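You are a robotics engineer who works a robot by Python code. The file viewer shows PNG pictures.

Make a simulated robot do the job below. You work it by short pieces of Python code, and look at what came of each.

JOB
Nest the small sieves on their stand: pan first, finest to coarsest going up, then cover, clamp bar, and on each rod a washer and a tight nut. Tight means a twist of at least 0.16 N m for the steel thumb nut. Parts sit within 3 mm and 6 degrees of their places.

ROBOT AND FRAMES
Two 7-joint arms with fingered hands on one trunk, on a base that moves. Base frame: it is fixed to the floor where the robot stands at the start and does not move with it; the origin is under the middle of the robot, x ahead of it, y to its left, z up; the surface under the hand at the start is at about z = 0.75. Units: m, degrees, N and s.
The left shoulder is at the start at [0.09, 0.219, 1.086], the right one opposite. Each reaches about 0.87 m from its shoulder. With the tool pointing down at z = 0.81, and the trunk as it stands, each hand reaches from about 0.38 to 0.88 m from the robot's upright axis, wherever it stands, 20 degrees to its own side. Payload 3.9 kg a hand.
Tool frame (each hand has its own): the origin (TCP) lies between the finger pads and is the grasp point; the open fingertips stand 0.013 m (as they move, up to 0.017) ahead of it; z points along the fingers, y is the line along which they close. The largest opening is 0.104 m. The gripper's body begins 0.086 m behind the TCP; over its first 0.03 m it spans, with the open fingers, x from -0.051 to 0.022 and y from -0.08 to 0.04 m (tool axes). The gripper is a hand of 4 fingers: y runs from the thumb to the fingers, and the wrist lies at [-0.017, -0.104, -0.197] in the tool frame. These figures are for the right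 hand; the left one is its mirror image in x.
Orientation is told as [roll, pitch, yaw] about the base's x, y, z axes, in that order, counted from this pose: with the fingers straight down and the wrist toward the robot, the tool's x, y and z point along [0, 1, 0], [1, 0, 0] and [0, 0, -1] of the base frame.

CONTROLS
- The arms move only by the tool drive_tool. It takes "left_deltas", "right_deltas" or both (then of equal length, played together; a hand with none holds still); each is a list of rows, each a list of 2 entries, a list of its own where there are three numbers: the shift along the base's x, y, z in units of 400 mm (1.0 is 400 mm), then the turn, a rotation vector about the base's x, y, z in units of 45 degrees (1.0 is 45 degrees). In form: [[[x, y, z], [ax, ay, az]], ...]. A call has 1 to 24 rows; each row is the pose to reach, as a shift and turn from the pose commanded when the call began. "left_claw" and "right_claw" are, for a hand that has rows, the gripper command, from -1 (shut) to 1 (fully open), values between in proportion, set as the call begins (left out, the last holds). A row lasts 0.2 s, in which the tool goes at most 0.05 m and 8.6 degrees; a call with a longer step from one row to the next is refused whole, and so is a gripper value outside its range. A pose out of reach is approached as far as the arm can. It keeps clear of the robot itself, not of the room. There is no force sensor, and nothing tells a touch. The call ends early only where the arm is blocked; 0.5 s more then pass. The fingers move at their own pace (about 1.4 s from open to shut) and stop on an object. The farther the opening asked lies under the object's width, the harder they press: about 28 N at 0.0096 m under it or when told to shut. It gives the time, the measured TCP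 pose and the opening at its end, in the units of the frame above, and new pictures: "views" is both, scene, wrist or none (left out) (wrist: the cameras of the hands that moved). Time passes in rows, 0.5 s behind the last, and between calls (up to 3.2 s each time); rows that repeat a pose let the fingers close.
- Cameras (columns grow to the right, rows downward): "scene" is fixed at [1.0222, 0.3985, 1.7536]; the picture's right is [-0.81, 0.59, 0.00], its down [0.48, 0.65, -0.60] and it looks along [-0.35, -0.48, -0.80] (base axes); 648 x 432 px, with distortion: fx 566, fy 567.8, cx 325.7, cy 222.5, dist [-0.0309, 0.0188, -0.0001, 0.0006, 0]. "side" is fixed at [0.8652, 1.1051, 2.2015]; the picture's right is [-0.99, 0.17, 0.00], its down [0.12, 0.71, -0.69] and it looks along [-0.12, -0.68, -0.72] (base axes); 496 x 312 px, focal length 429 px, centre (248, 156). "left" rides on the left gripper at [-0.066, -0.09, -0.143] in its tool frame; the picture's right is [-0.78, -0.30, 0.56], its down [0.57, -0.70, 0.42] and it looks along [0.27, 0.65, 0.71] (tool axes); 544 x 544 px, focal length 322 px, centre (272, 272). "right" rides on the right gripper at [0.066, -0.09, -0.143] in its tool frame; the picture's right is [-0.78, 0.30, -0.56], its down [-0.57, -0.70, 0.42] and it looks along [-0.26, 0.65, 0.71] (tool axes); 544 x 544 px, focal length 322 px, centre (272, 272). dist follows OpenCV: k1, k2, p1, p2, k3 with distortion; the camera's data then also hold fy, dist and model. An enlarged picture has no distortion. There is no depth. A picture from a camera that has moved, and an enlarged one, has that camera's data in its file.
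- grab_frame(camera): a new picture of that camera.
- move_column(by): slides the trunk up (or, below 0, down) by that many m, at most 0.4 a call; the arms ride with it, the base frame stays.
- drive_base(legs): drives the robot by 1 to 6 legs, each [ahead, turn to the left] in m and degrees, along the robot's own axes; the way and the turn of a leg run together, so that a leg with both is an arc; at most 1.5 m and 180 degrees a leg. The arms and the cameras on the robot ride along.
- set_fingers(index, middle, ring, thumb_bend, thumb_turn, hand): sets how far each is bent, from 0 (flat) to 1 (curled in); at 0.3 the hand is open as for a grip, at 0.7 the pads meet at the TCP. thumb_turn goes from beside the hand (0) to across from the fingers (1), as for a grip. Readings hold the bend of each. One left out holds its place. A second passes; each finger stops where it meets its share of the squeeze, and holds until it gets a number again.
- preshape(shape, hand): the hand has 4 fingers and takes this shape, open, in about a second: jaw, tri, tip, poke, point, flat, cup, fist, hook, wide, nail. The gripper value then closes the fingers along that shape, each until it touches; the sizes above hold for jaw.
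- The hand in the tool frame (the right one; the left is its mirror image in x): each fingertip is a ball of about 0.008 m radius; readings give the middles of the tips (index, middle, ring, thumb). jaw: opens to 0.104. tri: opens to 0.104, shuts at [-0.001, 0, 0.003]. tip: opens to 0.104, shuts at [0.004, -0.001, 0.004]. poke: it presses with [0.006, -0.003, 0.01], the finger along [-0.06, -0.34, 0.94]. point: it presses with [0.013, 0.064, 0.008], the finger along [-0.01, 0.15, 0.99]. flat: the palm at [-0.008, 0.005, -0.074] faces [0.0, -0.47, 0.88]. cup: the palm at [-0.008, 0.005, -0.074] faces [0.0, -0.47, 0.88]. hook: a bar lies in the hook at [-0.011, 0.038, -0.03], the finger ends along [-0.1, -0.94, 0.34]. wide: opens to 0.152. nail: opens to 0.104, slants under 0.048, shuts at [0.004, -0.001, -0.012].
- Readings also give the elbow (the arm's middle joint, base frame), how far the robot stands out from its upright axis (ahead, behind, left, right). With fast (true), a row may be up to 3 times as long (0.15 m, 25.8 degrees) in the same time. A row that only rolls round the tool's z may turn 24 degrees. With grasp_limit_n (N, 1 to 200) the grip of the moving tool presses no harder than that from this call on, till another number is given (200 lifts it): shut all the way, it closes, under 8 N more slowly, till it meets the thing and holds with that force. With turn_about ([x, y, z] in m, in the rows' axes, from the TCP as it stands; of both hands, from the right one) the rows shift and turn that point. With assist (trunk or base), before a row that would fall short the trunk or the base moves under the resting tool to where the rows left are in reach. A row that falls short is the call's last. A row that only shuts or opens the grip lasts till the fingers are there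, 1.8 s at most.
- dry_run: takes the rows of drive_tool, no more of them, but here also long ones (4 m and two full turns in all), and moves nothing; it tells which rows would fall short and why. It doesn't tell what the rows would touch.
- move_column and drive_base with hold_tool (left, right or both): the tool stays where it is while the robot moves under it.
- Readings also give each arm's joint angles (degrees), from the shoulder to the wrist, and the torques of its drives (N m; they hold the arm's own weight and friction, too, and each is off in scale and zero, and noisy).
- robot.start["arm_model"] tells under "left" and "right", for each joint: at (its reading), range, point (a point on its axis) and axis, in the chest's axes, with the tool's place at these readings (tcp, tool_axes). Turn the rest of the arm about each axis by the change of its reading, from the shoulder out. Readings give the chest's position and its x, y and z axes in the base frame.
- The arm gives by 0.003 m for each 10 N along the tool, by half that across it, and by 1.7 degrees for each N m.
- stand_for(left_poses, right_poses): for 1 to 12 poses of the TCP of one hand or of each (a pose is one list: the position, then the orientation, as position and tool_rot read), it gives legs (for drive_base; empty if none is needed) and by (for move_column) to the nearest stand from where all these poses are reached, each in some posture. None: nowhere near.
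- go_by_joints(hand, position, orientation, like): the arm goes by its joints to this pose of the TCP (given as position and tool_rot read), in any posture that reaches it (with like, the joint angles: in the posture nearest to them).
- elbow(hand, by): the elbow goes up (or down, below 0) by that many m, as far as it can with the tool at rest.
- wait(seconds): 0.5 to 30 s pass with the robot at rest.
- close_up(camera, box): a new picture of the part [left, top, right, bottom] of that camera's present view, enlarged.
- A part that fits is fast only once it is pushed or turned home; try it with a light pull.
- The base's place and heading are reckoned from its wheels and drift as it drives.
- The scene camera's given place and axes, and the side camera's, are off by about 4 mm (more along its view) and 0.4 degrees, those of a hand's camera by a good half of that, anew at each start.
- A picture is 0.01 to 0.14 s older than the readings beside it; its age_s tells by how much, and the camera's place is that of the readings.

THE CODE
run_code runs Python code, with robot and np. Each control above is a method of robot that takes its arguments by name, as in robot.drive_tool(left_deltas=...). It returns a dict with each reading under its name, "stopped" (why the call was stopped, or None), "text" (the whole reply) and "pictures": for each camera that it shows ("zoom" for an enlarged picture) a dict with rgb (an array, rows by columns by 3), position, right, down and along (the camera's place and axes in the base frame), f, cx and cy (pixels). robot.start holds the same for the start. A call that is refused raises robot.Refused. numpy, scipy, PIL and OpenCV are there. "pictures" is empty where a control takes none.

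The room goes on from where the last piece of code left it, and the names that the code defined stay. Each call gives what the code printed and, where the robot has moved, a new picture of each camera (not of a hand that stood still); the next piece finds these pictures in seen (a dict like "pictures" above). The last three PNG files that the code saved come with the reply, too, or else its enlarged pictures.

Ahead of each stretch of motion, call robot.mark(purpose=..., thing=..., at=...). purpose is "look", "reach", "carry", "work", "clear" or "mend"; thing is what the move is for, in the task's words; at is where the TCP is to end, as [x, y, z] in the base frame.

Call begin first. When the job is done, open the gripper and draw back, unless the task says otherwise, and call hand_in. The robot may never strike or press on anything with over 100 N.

Request:
begin()

```text
The code runs in /workdir/runs/start0.
clock: 0.0
left_position: [0.6103, 0.1106, 1.0999]
left_tool_rot: [0.0, 0.1, -0.1]
left_opening: 0.1038
left_shape: jaw
left_bend: [0.3, 0.3, 0.3, 0.3, 0.98]
left_fingertips: [[-0.0119, 0.0588, 0.0031], [0.0115, 0.0604, 0.0043], [0.0358, 0.0599, 0.0001], [0.0007, -0.0607, 0.0013]]
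left_joint angles: [72.8, 44.3, -32.1, 104.4, 55.0, -107.8, 54.6]
left_joint torques: [15.26, 4.54, 9.26, 1.09, -0.98, 0.38, 0.05]
left_elbow: [0.3515, 0.3492, 1.0732]
right_position: [0.5245, -0.2991, 1.0082]
right_tool_rot: [0.0, 0.0, 0.1]
right_opening: 0.1037
right_shape: jaw
right_bend: [0.3, 0.3, 0.3, 0.3, 0.98]
right_fingertips: [[0.0117, 0.0591, 0.0029], [-0.0104, 0.0602, 0.0036], [-0.0354, 0.0597, 0.0001], [0.0003, -0.0605, 0.0013]]
right_joint angles: [31.8, 42.3, 5.0, 127.0, 44.1, -115.0, 29.9]
right_joint torques: [12.16, 6.99, 5.41, 2.83, -0.78, 0.67, 0.02]
right_elbow: [0.2443, -0.4032, 0.9137]
trunk travel left (down, up): [-0.525, 0.415]
robot x, y, heading: [-0.0004, 0.003, 0.2]
stands out: [0.687, 0.235, 0.424, 0.48]
chest position: [-0.0, 0.0012, 1.0722]
chest axes: [[1.0, 0.0, -0.0002], [0.0, 1.0, 0.0], [0.0002, 0.0, 1.0]]
at 0 s; pictures: scene, right, left, side
```

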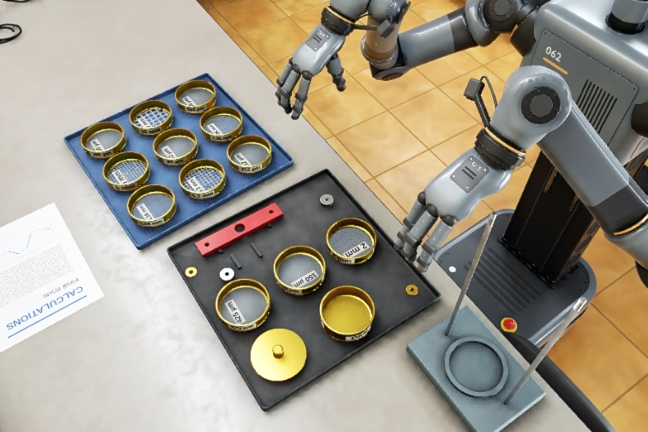

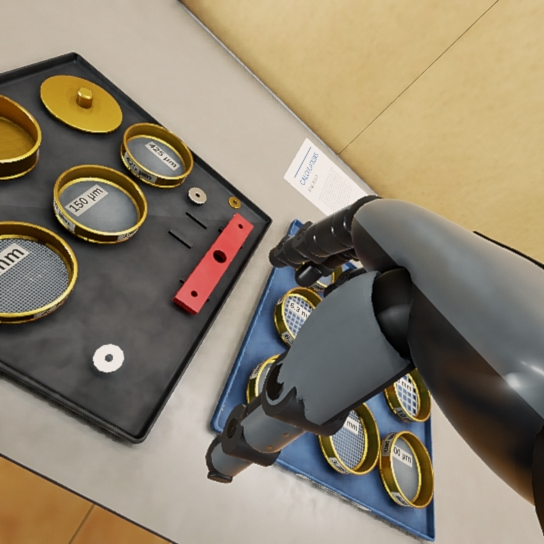

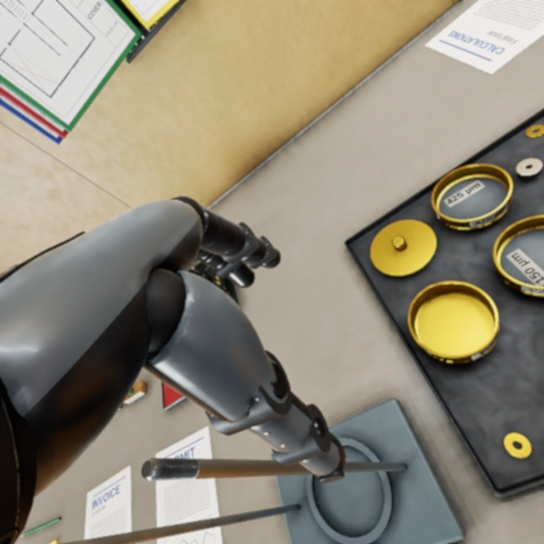

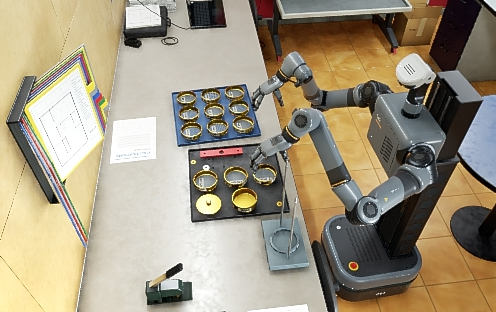

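```python
import numpy as np, cv2, json
from PIL import Image
print(robot.start.keys())
for k,v in robot.start['pictures'].items():
    print(k, {a:(b if a!='rgb' else b.shape) for a,b in v.items()})
print(robot.start['arm_model'])
def cu(cam, box, name=None):
    r = robot.close_up(camera=cam, box=box)
    p = r['pictures']['zoom']
    if name: Image.fromarray(p['rgb']).save(name)
    return p
z1 = cu('scene',[150,160,450,420],'a.png')
z2 = cu('scene',[50,60,310,260],'b.png')
z3 = cu('scene',[390,190,630,432],'c.png')
print({a:(b if a!='rgb' else b.shape) for a,b in z1.items()})
```

```text
dict_keys(['stopped', 'text', 'clock', 'left_position', 'left_tool_rot', 'left_opening', 'left_shape', 'left_bend', 'left_fingertips', 'left_joint angles', 'left_joint torques', 'left_elbow', 'right_position', 'right_tool_rot', 'right_opening', 'right_shape', 'right_bend', 'right_fingertips', 'right_joint angles', 'right_joint torques', 'right_elbow', 'trunk travel left (down, up)', 'robot x, y, heading', 'stands out', 'chest position', 'chest axes', 'pictures', 'arm_model'])
scene {'position': array([1.0222, 0.3985, 1.7536]), 'right': array([-0.8051,  0.5932,  0.    ]), 'down': array([ 0.4754,  0.6453, -0.598 ]), 'along': array([-0.3547, -0.4814, -0.8015]), 'f': 566.0, 'cx': 325.7, 'cy': 222.5, 'fy': 567.8, 'dist': array([-0.0309,  0.0188, -0.0001,  0.0006,  0.    ]), 'model': 'radial', 'age_s': 0.071, 'rgb': (432, 648, 3)}
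right {'position': array([ 0.4347, -0.2314,  1.1534]), 'right': array([ 0.2967, -0.776 ,  0.5565]), 'down': array([-0.702 , -0.5723, -0.4237]), 'along': array([ 0.6473, -0.2649, -0.7146]), 'f': 321.6, 'cx': 272.0, 'cy': 272.0, 'age_s': 0.048, 'rgb': (544, 544, 3)}
left {'position': array([0.5206, 0.0448, 1.242 ]), 'right': array([-0.2951, -0.7759, -0.5576]), 'down': array([-0.7026,  0.5717, -0.4236]), 'along': array([ 0.6475,  0.2667, -0.7138]), 'f': 321.6, 'cx': 272.0, 'cy': 272.0, 'age_s': 0.023, 'rgb': (544, 544, 3)}
side {'position': array([0.8652, 1.1051, 2.2015]), 'right': array([-0.9851,  0.172 ,  0.    ]), 'down': array([ 0.1241,  0.7109, -0.6923]), 'along': array([-0.1191, -0.682 , -0.7216]), 'f': 428.6, 'cx': 248.0, 'cy': 156.0, 'age_s': 0.098, 'rgb': (312, 496, 3)}
{'left': {'at': [72.79, 44.33, -32.1, 104.36, 55.01, -107.84, 54.63], 'range': [[-66.0, 170.0], [-23.0, 147.0], [-147.0, 147.0], [2.0, 144.0], [-164.0, 164.0], [-115.0, 115.0], [-172.0, 172.0]], 'point': [[0.0698, 0.1536, 0.0001], [0.0894, 0.2188, 0.0139], [0.1632, 0.2634, 0.0038], [0.3496, 0.3474, -0.003], [0.4056, 0.2726, 0.0607], [0.5051, 0.1284, 0.2244], [0.5382, 0.1284, 0.1805]], 'axis': [[0.0001, -0.9554, -0.2955], [0.2957, -0.2822, 0.9126], [-0.8501, -0.5136, 0.1166], [0.2121, -0.5364, -0.8169], [-0.2563, 0.7761, -0.5762], [-0.651, -0.5792, -0.4907], [-0.6017, -0.0004, 0.7987]], 'slides': [False, False, False, False, False, False, False], 'tcp': [0.6095, 0.1117, 0.0278], 'tool_axes': [[-0.0006, 1.0, 0.0], [1.0, 0.0006, -0.0002], [-0.0002, 0.0, -1.0]]}, 'right': {'at': [31.85, 42.32, 5.02, 127.02, 44.14, -115.03, 29.92], 'range': [[-66.0, 170.0], [-23.0, 147.0], [-147.0, 147.0], [2.0, 144.0], [-164.0, 164.0], [-115.0, 115.0], [-172.0, 172.0]], 'point': [[0.0698, -0.1535, 0.0001], [0.0806, -0.2221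, 0.003], [0.1221, -0.277, -0.0498], [0.2434, -0.4025, -0.1565], [0.3102, -0.3666, -0.0726], [0.421, -0.3152, 0.1337], [0.4541, -0.3152, 0.0898]], 'axis': [[-0.0001, -0.9553, 0.2956], [-0.8494, -0.156, -0.5042], [0.4778, -0.633, -0.6091], [-0.2977, -0.769, 0.5657], [0.3722, 0.4522, 0.8105], [0.3985, -0.8666, 0.3004], [0.602, 0.0, -0.7985]], 'slides': [False, False, False, False, False, False, False], 'tcp': [0.5255, -0.2984, -0.0628], 'tool_axes': [[-0.0002, 1.0, -0.0001], [1.0, 0.0002, 0.0002], [0.0002, -0.0001, -1.0]]}}
{'position': array([1.0222, 0.3985, 1.7536]), 'right': array([-0.8051,  0.5932,  0.    ]), 'down': array([ 0.4754,  0.6453, -0.598 ]), 'along': array([-0.3547, -0.4814, -0.8015]), 'f': 947.5, 'cx': 367.4, 'cy': 104.5, 'age_s': 0.071, 'rgb': (436, 648, 3)}
at 0 s; pictures: a.png, b.png, c.png
```

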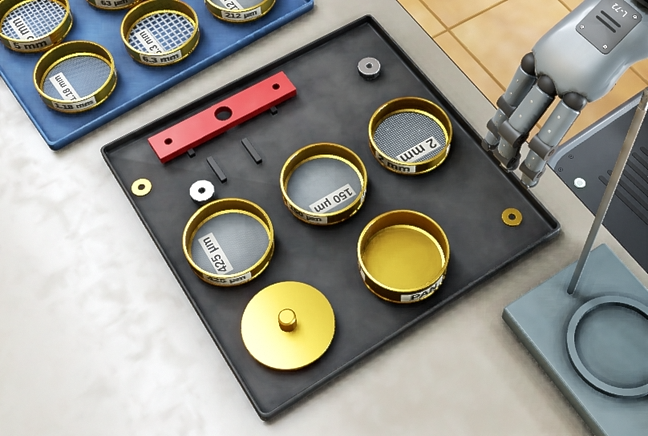

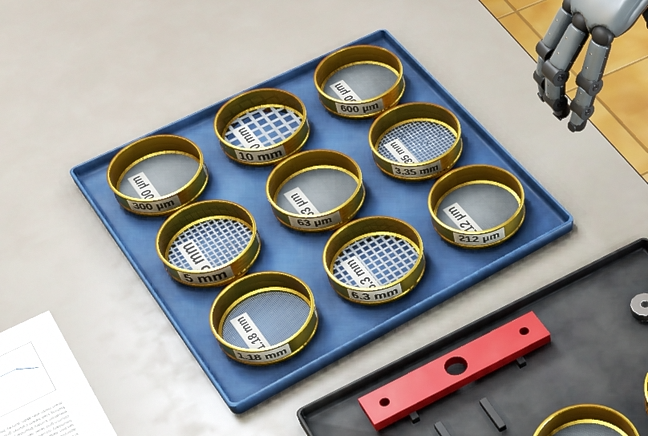

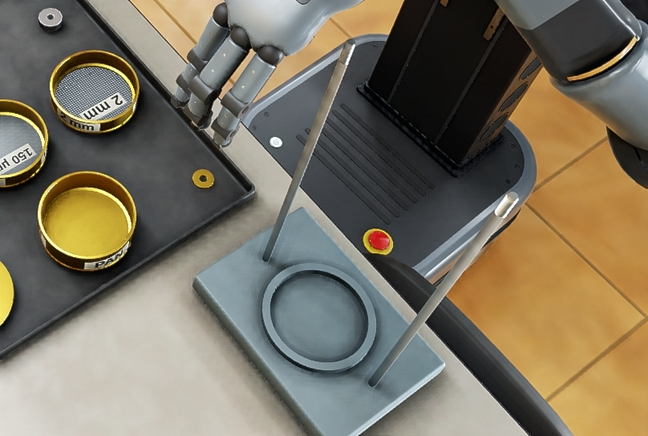

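```python
z = cu('scene',[70,110,180,200],'a.png')
z = cu('scene',[160,70,280,180],'b.png')
z = cu('scene',[115,150,235,235],'c.png')
```

```text
at 0 s; pictures: a.png, b.png, c.png
```

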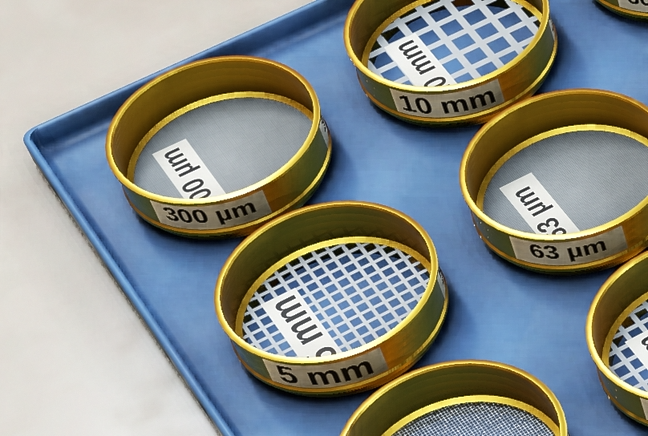

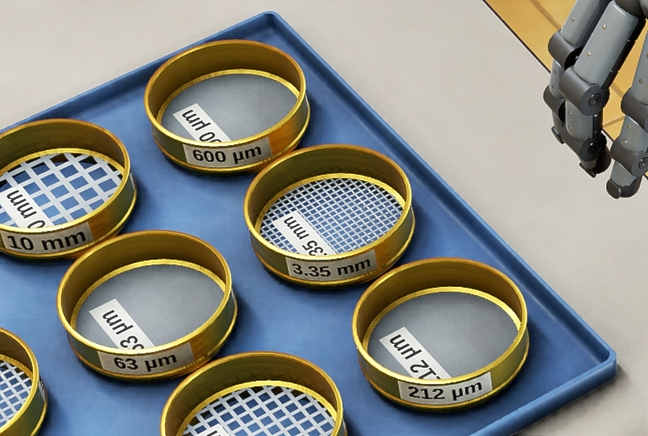

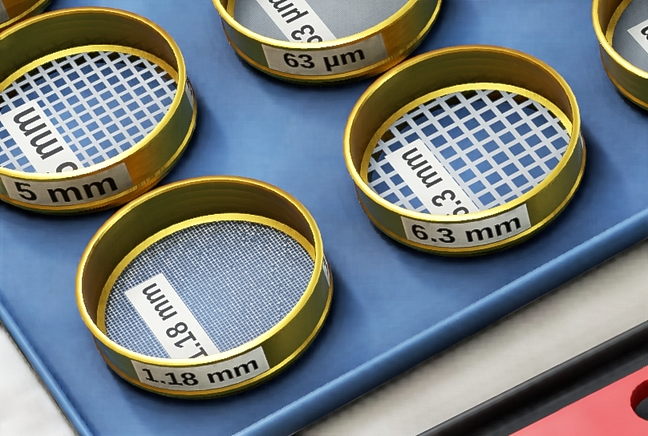

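```python
z = cu('scene',[180,195,290,290],'a.png')
z = cu('left',[120,400,420,544],'b.png')
z = cu('right',[80,170,280,400],'c.png')
```

```text
at 0 s; pictures: a.png, b.png, c.png
```

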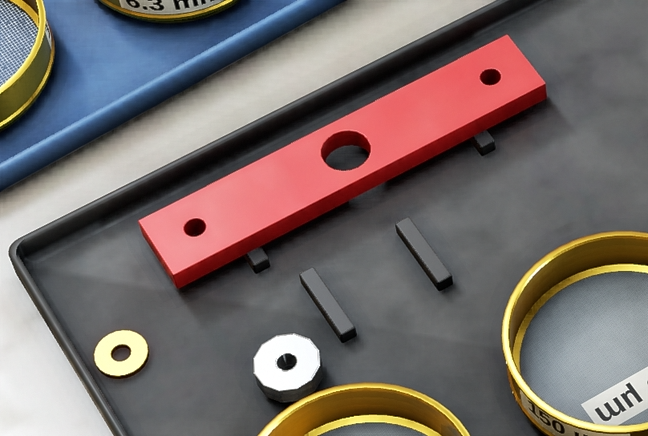

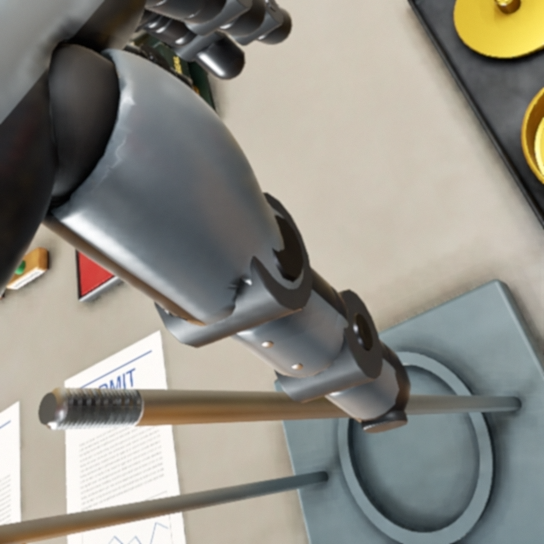

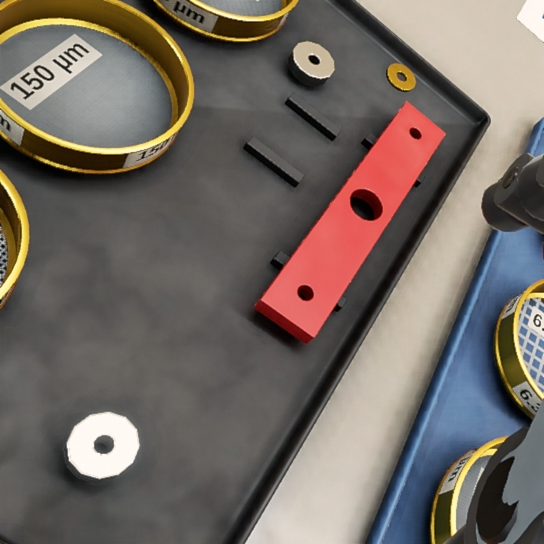

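```python
from scipy.spatial.transform import Rotation as Rot
from scipy.optimize import least_squares
P0 = {k:dict(v) for k,v in robot.start['pictures'].items()}
def ray(p, uv):
    u,v = uv
    fy = p.get('fy', p['f'])
    x=(u-p['cx'])/p['f']; y=(v-p['cy'])/fy
    if 'dist' in p and p['dist'] is not None:
        K=np.array([[p['f'],0,p['cx']],[0,fy,p['cy']],[0,0,1]])
        x,y=cv2.undistortPoints(np.array([[[u,v]]],float),K,np.array(p['dist'],float))[0,0]
    d=np.array(p['right'])*x+np.array(p['down'])*y+np.array(p['along'])
    return np.array(p['position'],float), d/np.linalg.norm(d)
def onz(p,uv,z):
    o,d=ray(p,uv); return o+d*(z-o[2])/d[2]
def proj(p,X):
    X=np.atleast_2d(X)-np.array(p['position'])
    c=np.stack([X@np.array(p['right']),X@np.array(p['down']),X@np.array(p['along'])],1)
    x=c[:,0]/c[:,2]; y=c[:,1]/c[:,2]
    if 'dist' in p and p['dist'] is not None:
        k1,k2,p1,p2,k3=p['dist']; r2=x*x+y*y; rad=1+k1*r2+k2*r2**2+k3*r2**3
        x,y=x*rad+2*p1*x*y+p2*(r2+2*x*x), y*rad+p1*(r2+2*y*y)+2*p2*x*y
    return np.stack([x*p['f']+p['cx'], y*p.get('fy',p['f'])+p['cy']],1)
def tri(obs):
    A=np.zeros((3,3)); b=np.zeros(3)
    rs=[ray(p,uv) for p,uv in obs]
    for o,d in rs:
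        M=np.eye(3)-np.outer(d,d); A+=M; b+=M@o
    X=np.linalg.solve(A,b)
    return X, [float(np.linalg.norm(np.cross(X-o,d))) for o,d in rs]
np.set_printoptions(precision=4,suppress=True,linewidth=150)
S,L,R,SD=P0['scene'],P0['left'],P0['right'],P0['side']
print('rod1 base',tri([(S,(447,335)),(L,(405,467))]))
print('rod2 base',tri([(S,(505,403)),(L,(299,507))]))
print('rod1 top',tri([(S,(494,215)),(L,(147,469))]))
print('nut1',tri([(S,(226.5,273.5)),(L,(529,167)),(R,(197,195))]))
print('nut2',tri([(S,(326.5,200)),(R,(108,358))]))
print('wash1',tri([(S,(191,271.5)),(L,(535,131)),(R,(235,202))]))
print('wash2',tri([(S,(412,290)),(L,(517,445))]))
print('knob',tri([(S,(277,350)),(L,(398,242)),(R,(86,93))]))
z=cu('side',[240,130,330,280],'a.png')
z=cu('side',[165,80,295,225],'b.png')
z=cu('scene',[470,200,600,320],'c.png')
```

```text
rod1 base (array([0.56  , 0.1584, 0.7729]), [0.000818442890192005, 0.0008184428901919118])
rod2 base (array([0.569 , 0.314 , 0.7755]), [0.0010093097346662902, 0.0010093097346663168])
rod1 top (array([0.5625, 0.1594, 1.1472]), [0.0005255118150343985, 0.0005255118150345418])
nut1 (array([ 0.8229, -0.207 ,  0.7665]), [0.003917045978742863, 0.0031806638521094488, 0.003201532072420411])
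nut2 (array([ 0.5445, -0.2416,  0.7655]), [0.0032526054917626436, 0.00325260549176276])
wash1 (array([ 0.8784, -0.2629,  0.7543]), [0.0028232083473362433, 0.0030985640668217537, 0.002215082443499236])
wash2 (array([0.5373, 0.0379, 0.7495]), [0.0009740653791248274, 0.0009740653791248644])
knob (array([ 0.8341, -0.0018,  0.7815]), [0.003583717128756379, 0.004439099602919893, 0.0032901362828697033])
at 0 s; pictures: a.png, b.png, c.png
```

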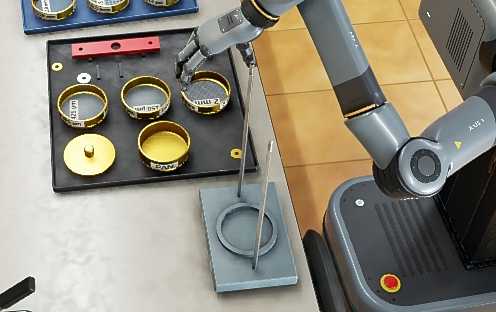

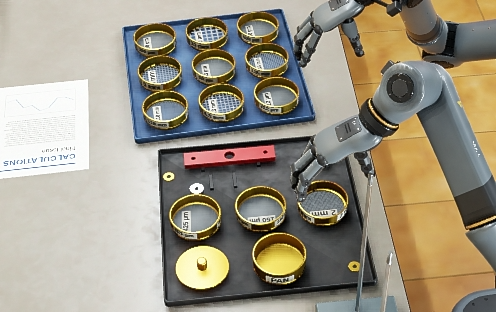

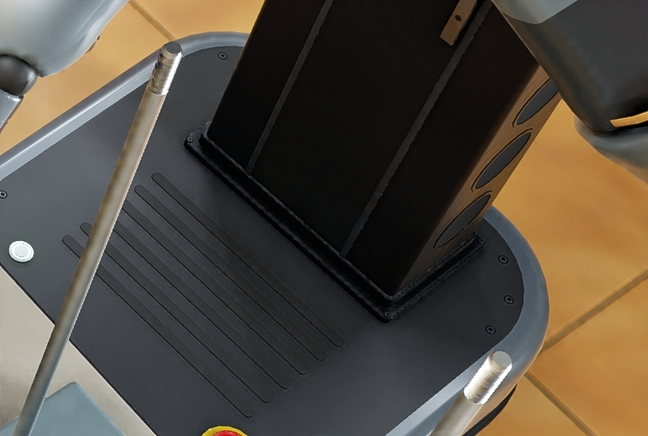

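```python
def zoom_at(cam, p, X, half):
    uv=proj(p,X)[0]
    H,W=p['rgb'].shape[:2]
    hw=half; hh=half*H/W
    box=[uv[0]-hw,uv[1]-hh,uv[0]+hw,uv[1]+hh]
    dx=max(0,-box[0])-max(0,box[2]-W); dy=max(0,-box[1])-max(0,box[3]-H)
    box=[int(round(box[0]+dx)),int(round(box[1]+dy)),int(round(box[2]+dx)),int(round(box[3]+dy))]
    return cu(cam,box)
def save(p,name,scale=1):
    im=p['rgb'] if isinstance(p,dict) else p
    if scale!=1: im=cv2.resize(im,None,fx=scale,fy=scale,interpolation=cv2.INTER_CUBIC)
    Image.fromarray(im).save(name)
a=cu('scene',[295,275,403,347]); save(a,'a.png',1.5)
b=cu('scene',[205,270,313,390]); save(b,'b.png',1.5)
c=cu('right',[40,150,160,270]); save(c,'c.png',1.5)
print(a['f'],b['f'],c['f'],a['rgb'].shape,b['rgb'].shape,c['rgb'].shape)
```

```text
3390.9 2052.2 1457.7 (436, 648, 3) (436, 648, 3) (544, 544, 3)
at 0 s; pictures: a.png, b.png, c.png
```

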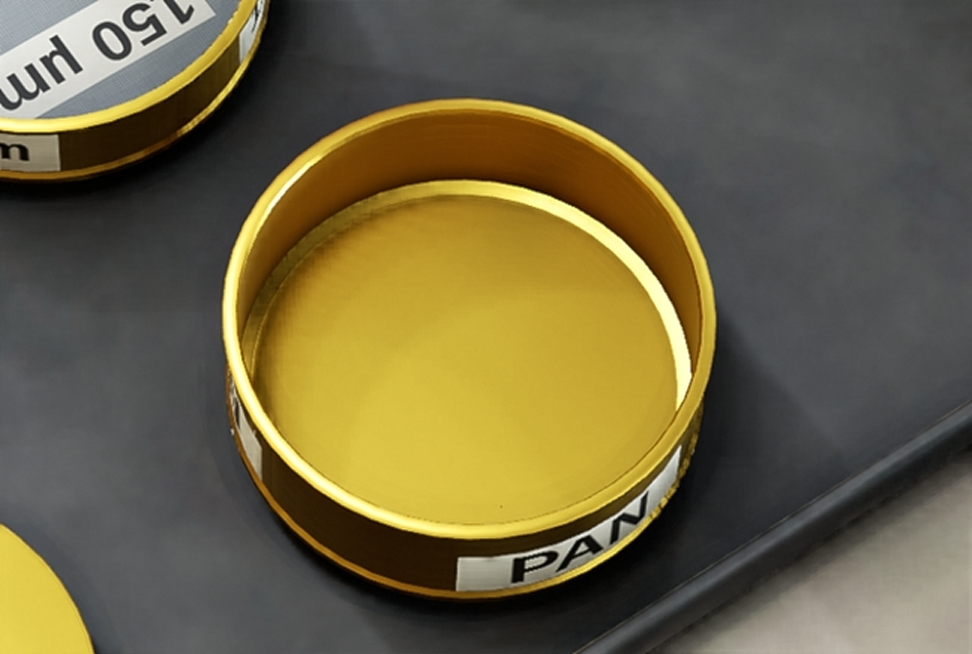

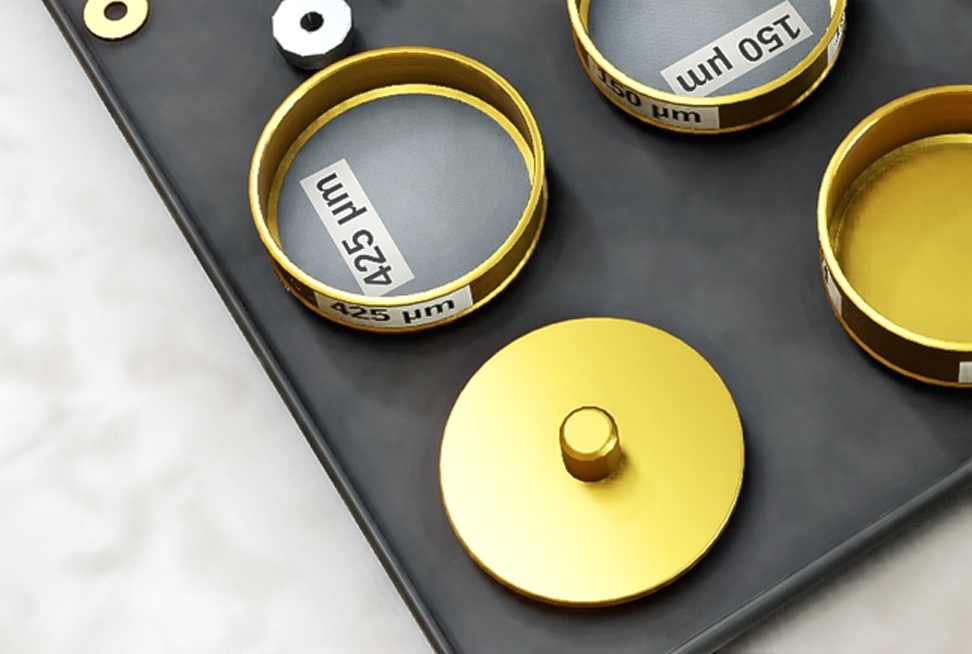

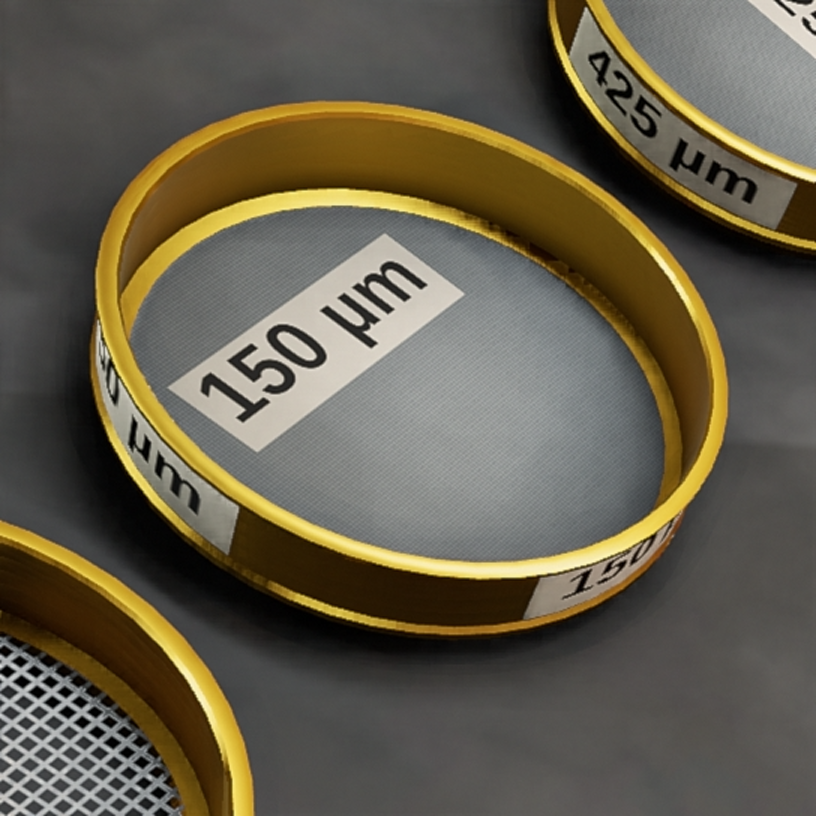

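```python
from scipy import ndimage as ndi
def rect(p, x0,x1,y0,y1,z,res=0.001):
    # top-down: image up = +x, left = +y
    xs=np.arange(x1,x0,-res); ys=np.arange(y1,y0,-res)
    YY,XX=np.meshgrid(ys,xs)
    uv=proj(p,np.stack([XX.ravel(),YY.ravel(),np.full(XX.size,z)],1)).astype(np.float32)
    im=cv2.remap(p['rgb'],uv[:,0].reshape(XX.shape),uv[:,1].reshape(XX.shape),cv2.INTER_CUBIC)
    return im
def grid(im,x1,y1,res,step=0.05):
    im=im.copy(); H,W=im.shape[:2]
    x=np.floor(x1/step)*step
    while (x1-x)/res<H:
        v=int(round((x1-x)/res)); cv2.line(im,(0,v),(W,v),(0,255,0),1) if False else cv2.line(im,(0,v),(12,v),(255,0,0),1); cv2.putText(im,'%.3f'%x,(14,v+4),0,0.35,(255,0,0),1); x-=step
    y=np.floor(y1/step)*step
    while (y1-y)/res<W:
        u=int(round((y1-y)/res)); cv2.line(im,(u,0),(u,12),(255,0,0),1); cv2.putText(im,'%.3f'%y,(u-18,24),0,0.35,(255,0,0),1); y-=step
    return im
save(grid(rect(S,0.4,1.0,-0.8,0.4,0.78),1.0,0.4,0.001),'a.png')
save(grid(rect(SD,0.4,1.0,-0.8,0.4,0.78),1.0,0.4,0.001),'b.png')
px={'pan':(347.5,310),'150':(299.5,268),'2':(351,238.5),'425':(243,302),'300':(103,137.5),'10':(151,114.5),'600':(195.5,94),'5':(126,169),'63':(175,144),'3.35':(221.5,121.5),'1.18':(151.5,203),'6.3':(202.5,176.5),'212':(249.5,151.5)}
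for k,uv in px.items(): print(k,onz(S,uv,0.785))
```

```text
pan [0.6836 0.0094 0.785 ]
150 [ 0.7037 -0.1228  0.785 ]
2 [ 0.5756 -0.1184  0.785 ]
425 [ 0.836  -0.1242  0.785 ]
300 [ 0.8756 -0.7086  0.785 ]
10 [ 0.7461 -0.7128  0.785 ]
600 [ 0.6195 -0.7143  0.785 ]
5 [ 0.8735 -0.5802  0.785 ]
63 [ 0.7451 -0.5846  0.785 ]
3.35 [ 0.6168 -0.5854  0.785 ]
1.18 [ 0.8703 -0.4534  0.785 ]
6.3 [ 0.7422 -0.4546  0.785 ]
212 [ 0.6147 -0.4575  0.785 ]
at 0 s; pictures: a.png, b.png
```

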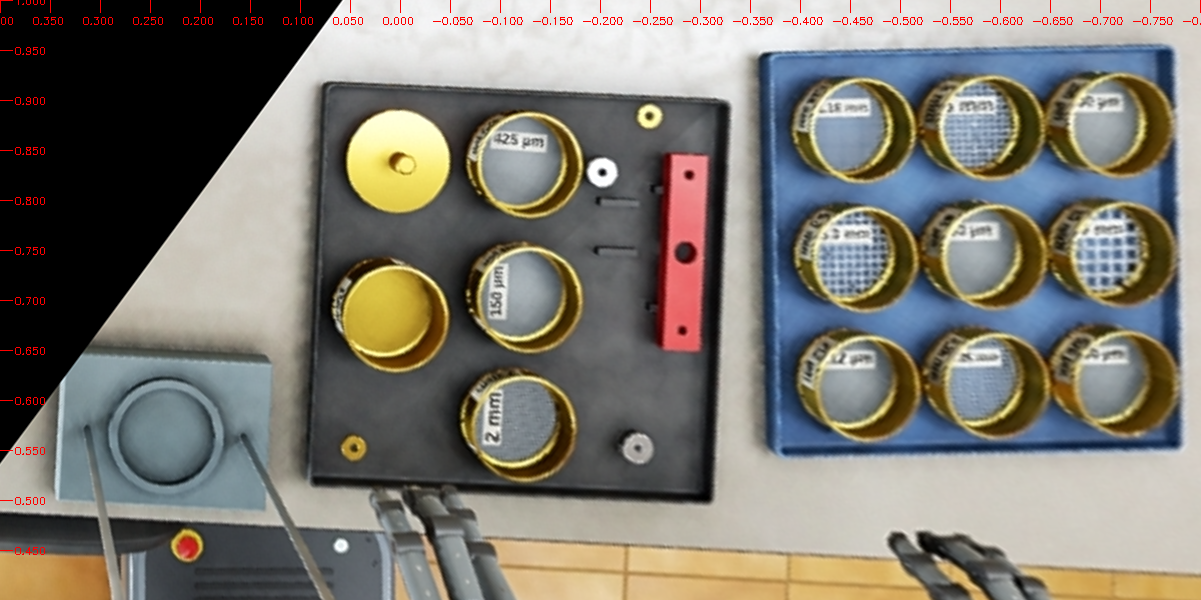

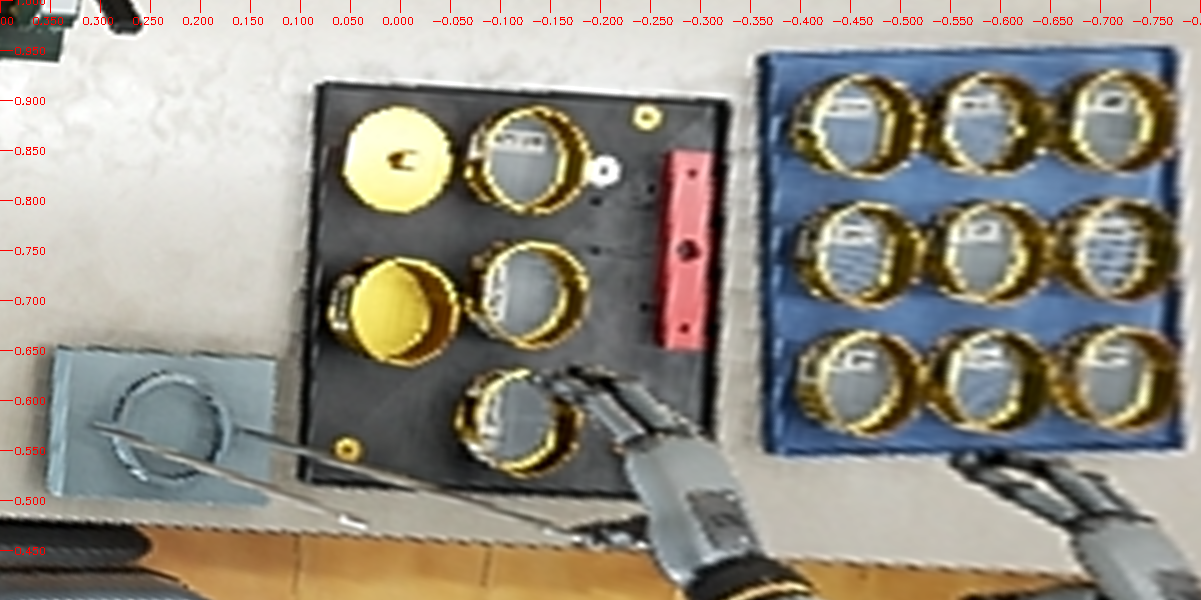

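```python
r=robot.stand_for(right_poses=[[0.565,0.237,0.80,0,0,0],[0.565,0.237,1.12,0,0,0]])
print(r['text'])
r=robot.stand_for(right_poses=[[0.876,-0.709,0.77,0,0,-40]])
print(r['text'])
r=robot.stand_for(right_poses=[[0.876,-0.709,0.77,0,0,-40],[0.565,0.237,0.82,0,0,0],[0.565,0.237,1.12,0,0,0]])
print(r['text'])
r=robot.stand_for(right_poses=[[0.876,-0.709,0.77,0,0,-40],[0.565,0.237,0.82,0,0,20],[0.565,0.237,1.12,0,0,20]])
print(r['text'])
print(r.keys())
z=cu('side',[280,170,440,312],'a.png')
z=cu('scene',[410,170,648,432],'b.png')
```

```text
legs: [[0.0, 45.0], [0.2121, 0.0], [0.0, -45.0]]
by: 0.0
legs: [[0.0, -53.1], [0.375, 0.0], [0.0, 53.1]]
by: 0.0
legs: [[0.0, -45.0], [0.3182, 0.0], [0.0, 105.0]]
by: 0.0
legs: [[0.0, -45.0], [0.3182, 0.0], [0.0, 105.0]]
by: 0.0
dict_keys(['stopped', 'text', 'legs', 'by', 'pictures'])
at 0 s; pictures: scene, side, a.png, b.png
```

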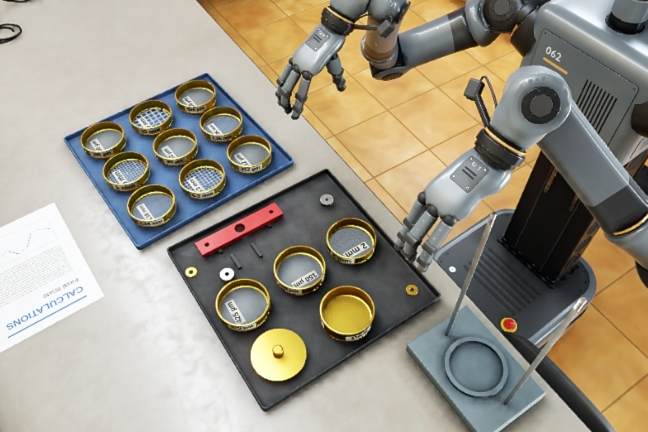

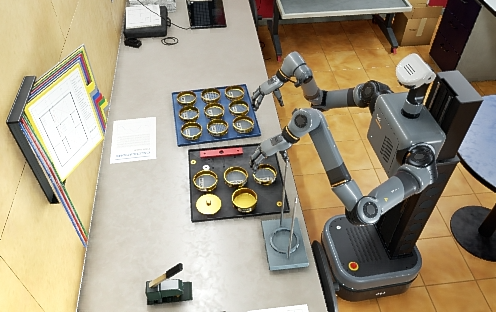

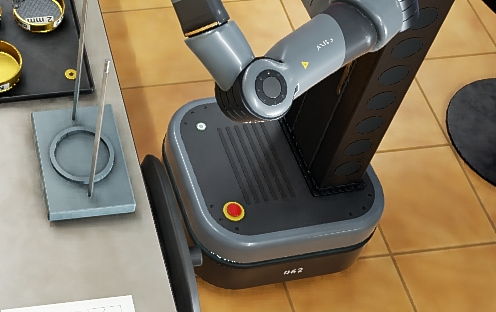

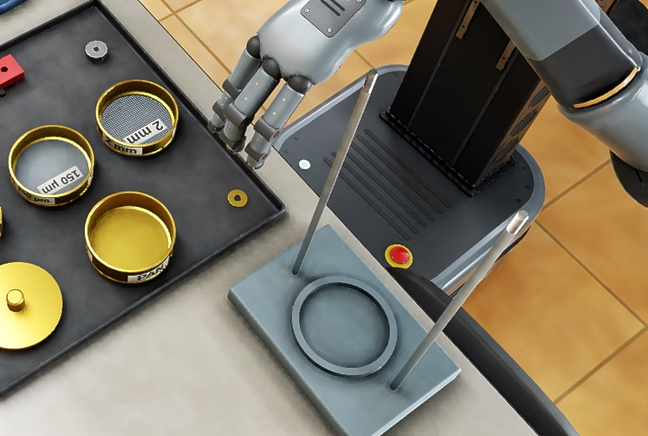

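```python
print('estop',tri([(S,(509,324)),(SD,(353,265))]))
for zz in (0.0,0.25,0.5,0.78):
    save(grid(rect(SD,-0.5,0.8,-0.7,0.9,zz,0.002),0.8,0.9,0.002,0.1),'r%d.png'%int(zz*100))
save(grid(rect(SD,-0.5,0.8,-0.7,0.9,0.25,0.002),0.8,0.9,0.002,0.1),'a.png')
save(grid(rect(S,-0.5,0.8,-0.7,0.9,0.25,0.002),0.8,0.9,0.002,0.1),'b.png')
z=cu('side',[290,215,400,312]); save(z,'c.png',2)
for uv in [(440,296),(590,430),(330,145),(197,0)]: print(onz(S,uv,0.75))
```

```text
estop (array([0.157 , 0.1171, 0.271 ]), [0.0010493709650030844, 0.0010493709650029686])
[0.5017 0.0813 0.75  ]
[0.4738 0.4334 0.75  ]
[ 0.4286 -0.3893  0.75  ]
[ 0.3875 -1.1473  0.75  ]
at 0 s; pictures: a.png, b.png, c.png
```

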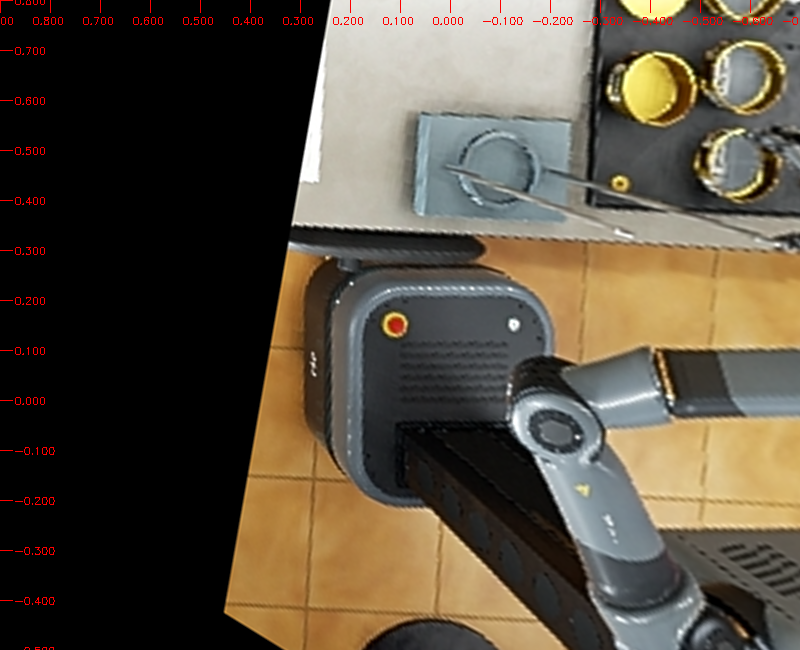

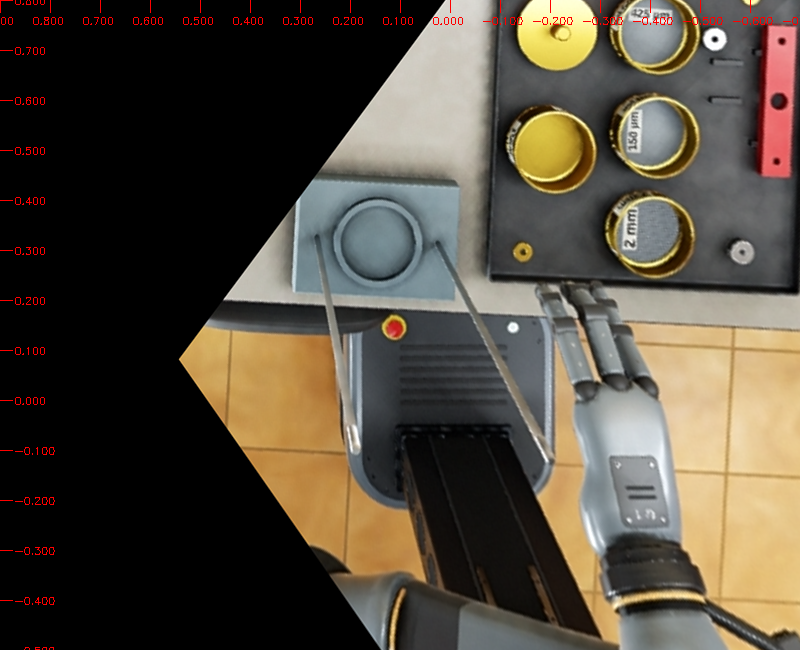

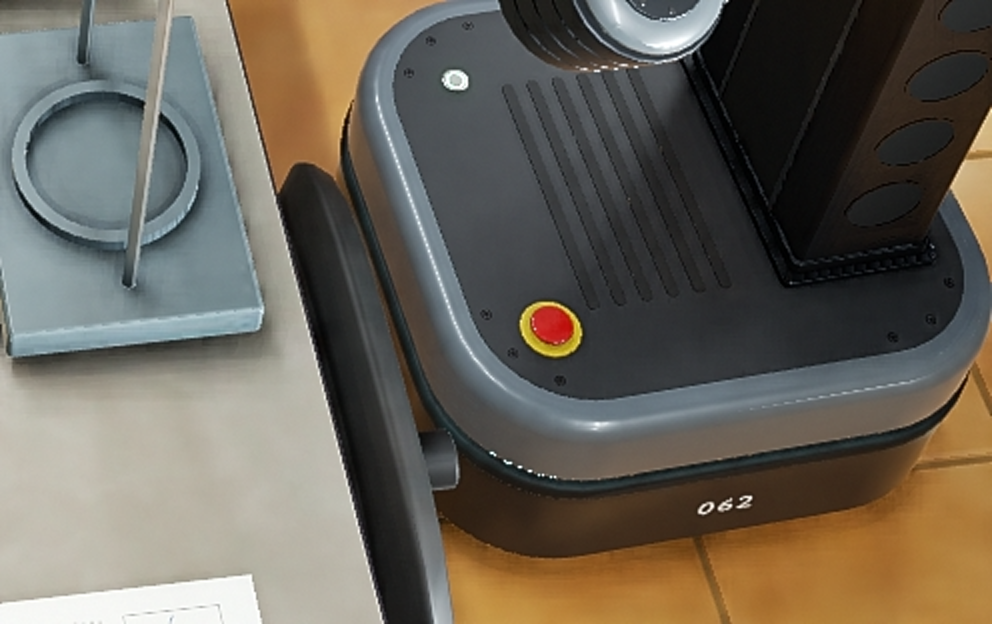

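```python
AM=robot.start['arm_model']
def fk(hand,q):
    m=AM[hand]; T=np.eye(4); pts=[]
    for i in range(7):
        a=np.array(m['axis'][i]); a=a/np.linalg.norm(a); p=np.array(m['point'][i])
        pts.append(T[:3,:3]@p+T[:3,3])
        Rm=Rot.from_rotvec(a*np.radians(q[i]-m['at'][i])).as_matrix()
        Ti=np.eye(4); Ti[:3,:3]=Rm; Ti[:3,3]=p-Rm@p
        T=T@Ti
    Rt=np.array(m['tool_axes']).T
    return T[:3,:3]@np.array(m['tcp'])+T[:3,3], T[:3,:3]@Rt, np.array(pts)
R0=np.array([[0,1,0],[1,0,0],[0,0,-1.]]).T
def rpy2R(rpy): return Rot.from_euler('xyz',rpy,degrees=True).as_matrix()@R0
def R2rpy(Rm): return Rot.from_matrix(Rm@R0.T).as_euler('xyz',degrees=True)
def Rz(a): return Rot.from_euler('z',a,degrees=True).as_matrix()
def ik(hand,pos,Rm,q0,w=0.002,elbow_z=None):
    m=AM[hand]; lo,hi=np.array(m['range']).T
    def f(q):
        p,Rr,pts=fk(hand,q)
        e=[(p-pos)*100, Rot.from_matrix(Rr@Rm.T).as_rotvec()*30, (q-q0)*w]
        if elbow_z is not None: e.append([(pts[3][2]-elbow_z)*3])
        return np.concatenate(e)
    s=least_squares(f,np.clip(q0,lo+0.01,hi-0.01),bounds=(lo,hi))
    p,Rr,pts=fk(hand,s.x)
    return s.x,np.linalg.norm(p-pos),np.degrees(np.linalg.norm(Rot.from_matrix(Rr@Rm.T).as_rotvec())),pts
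def rel(base,pos,yaw):
    # pose as seen from a robot standing at base=(x,y,h)
    p=Rz(-base[2])@(np.array(pos)-np.array([base[0],base[1],0])); return p,yaw-base[2]
st=robot.start
def dry_to(hand,targets,cur=None):
    cur=cur or st
    p0=np.array(cur[hand+'_position']); Rc=rpy2R(cur[hand+'_tool_rot'])
    rows=[]
    for p,yaw in targets:
        Rm=rpy2R([0,0,yaw]) if np.isscalar(yaw) else rpy2R(yaw)
        rows.append([list((np.array(p)-p0)/0.4), list(Rot.from_matrix(Rm@Rc.T).as_rotvec(degrees=True)/45)])
    return robot.dry_run(**{hand+'_deltas':rows})
b=(0.13,-0.12,40)
r=dry_to('right',[rel(b,[0.876,-0.709,0.85],-40),rel(b,[0.876,-0.709,0.77],-40)])
print(r['text']); print(r.keys())
r=dry_to('right',[rel(b,[0.5,0.05,0.9],10),rel(b,[0.46,0.22,0.9],10),rel(b,[0.565,0.237,0.82],10)])
print(r['text'])
```

```text
every row is in reach
right fingertips at the last pose, as now bent (base frame): [[0.216, -0.986, 0.768], [0.194, -0.991, 0.767], [0.17, -0.994, 0.771], [0.184, -0.871, 0.77]]
dict_keys(['stopped', 'text', 'every row is in reach', 'right fingertips at the last pose, as now bent (base frame)', 'pictures'])
right hand would fall short: row 1, 2 (row 1: joint 4, 6 at its end (1 is at the shoulder); short by 0.146 m and 17.0 degrees; another posture of the arm reaches the last pose; with assist the robot looks for a place from which the rows are in reach)
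right fingertips at the last pose, as now bent (base frame): [[0.621, -0.025, 0.818], [0.61, -0.045, 0.817], [0.597, -0.065, 0.821], [0.512, 0.025, 0.82]]
at 0 s; pictures: scene, side
```

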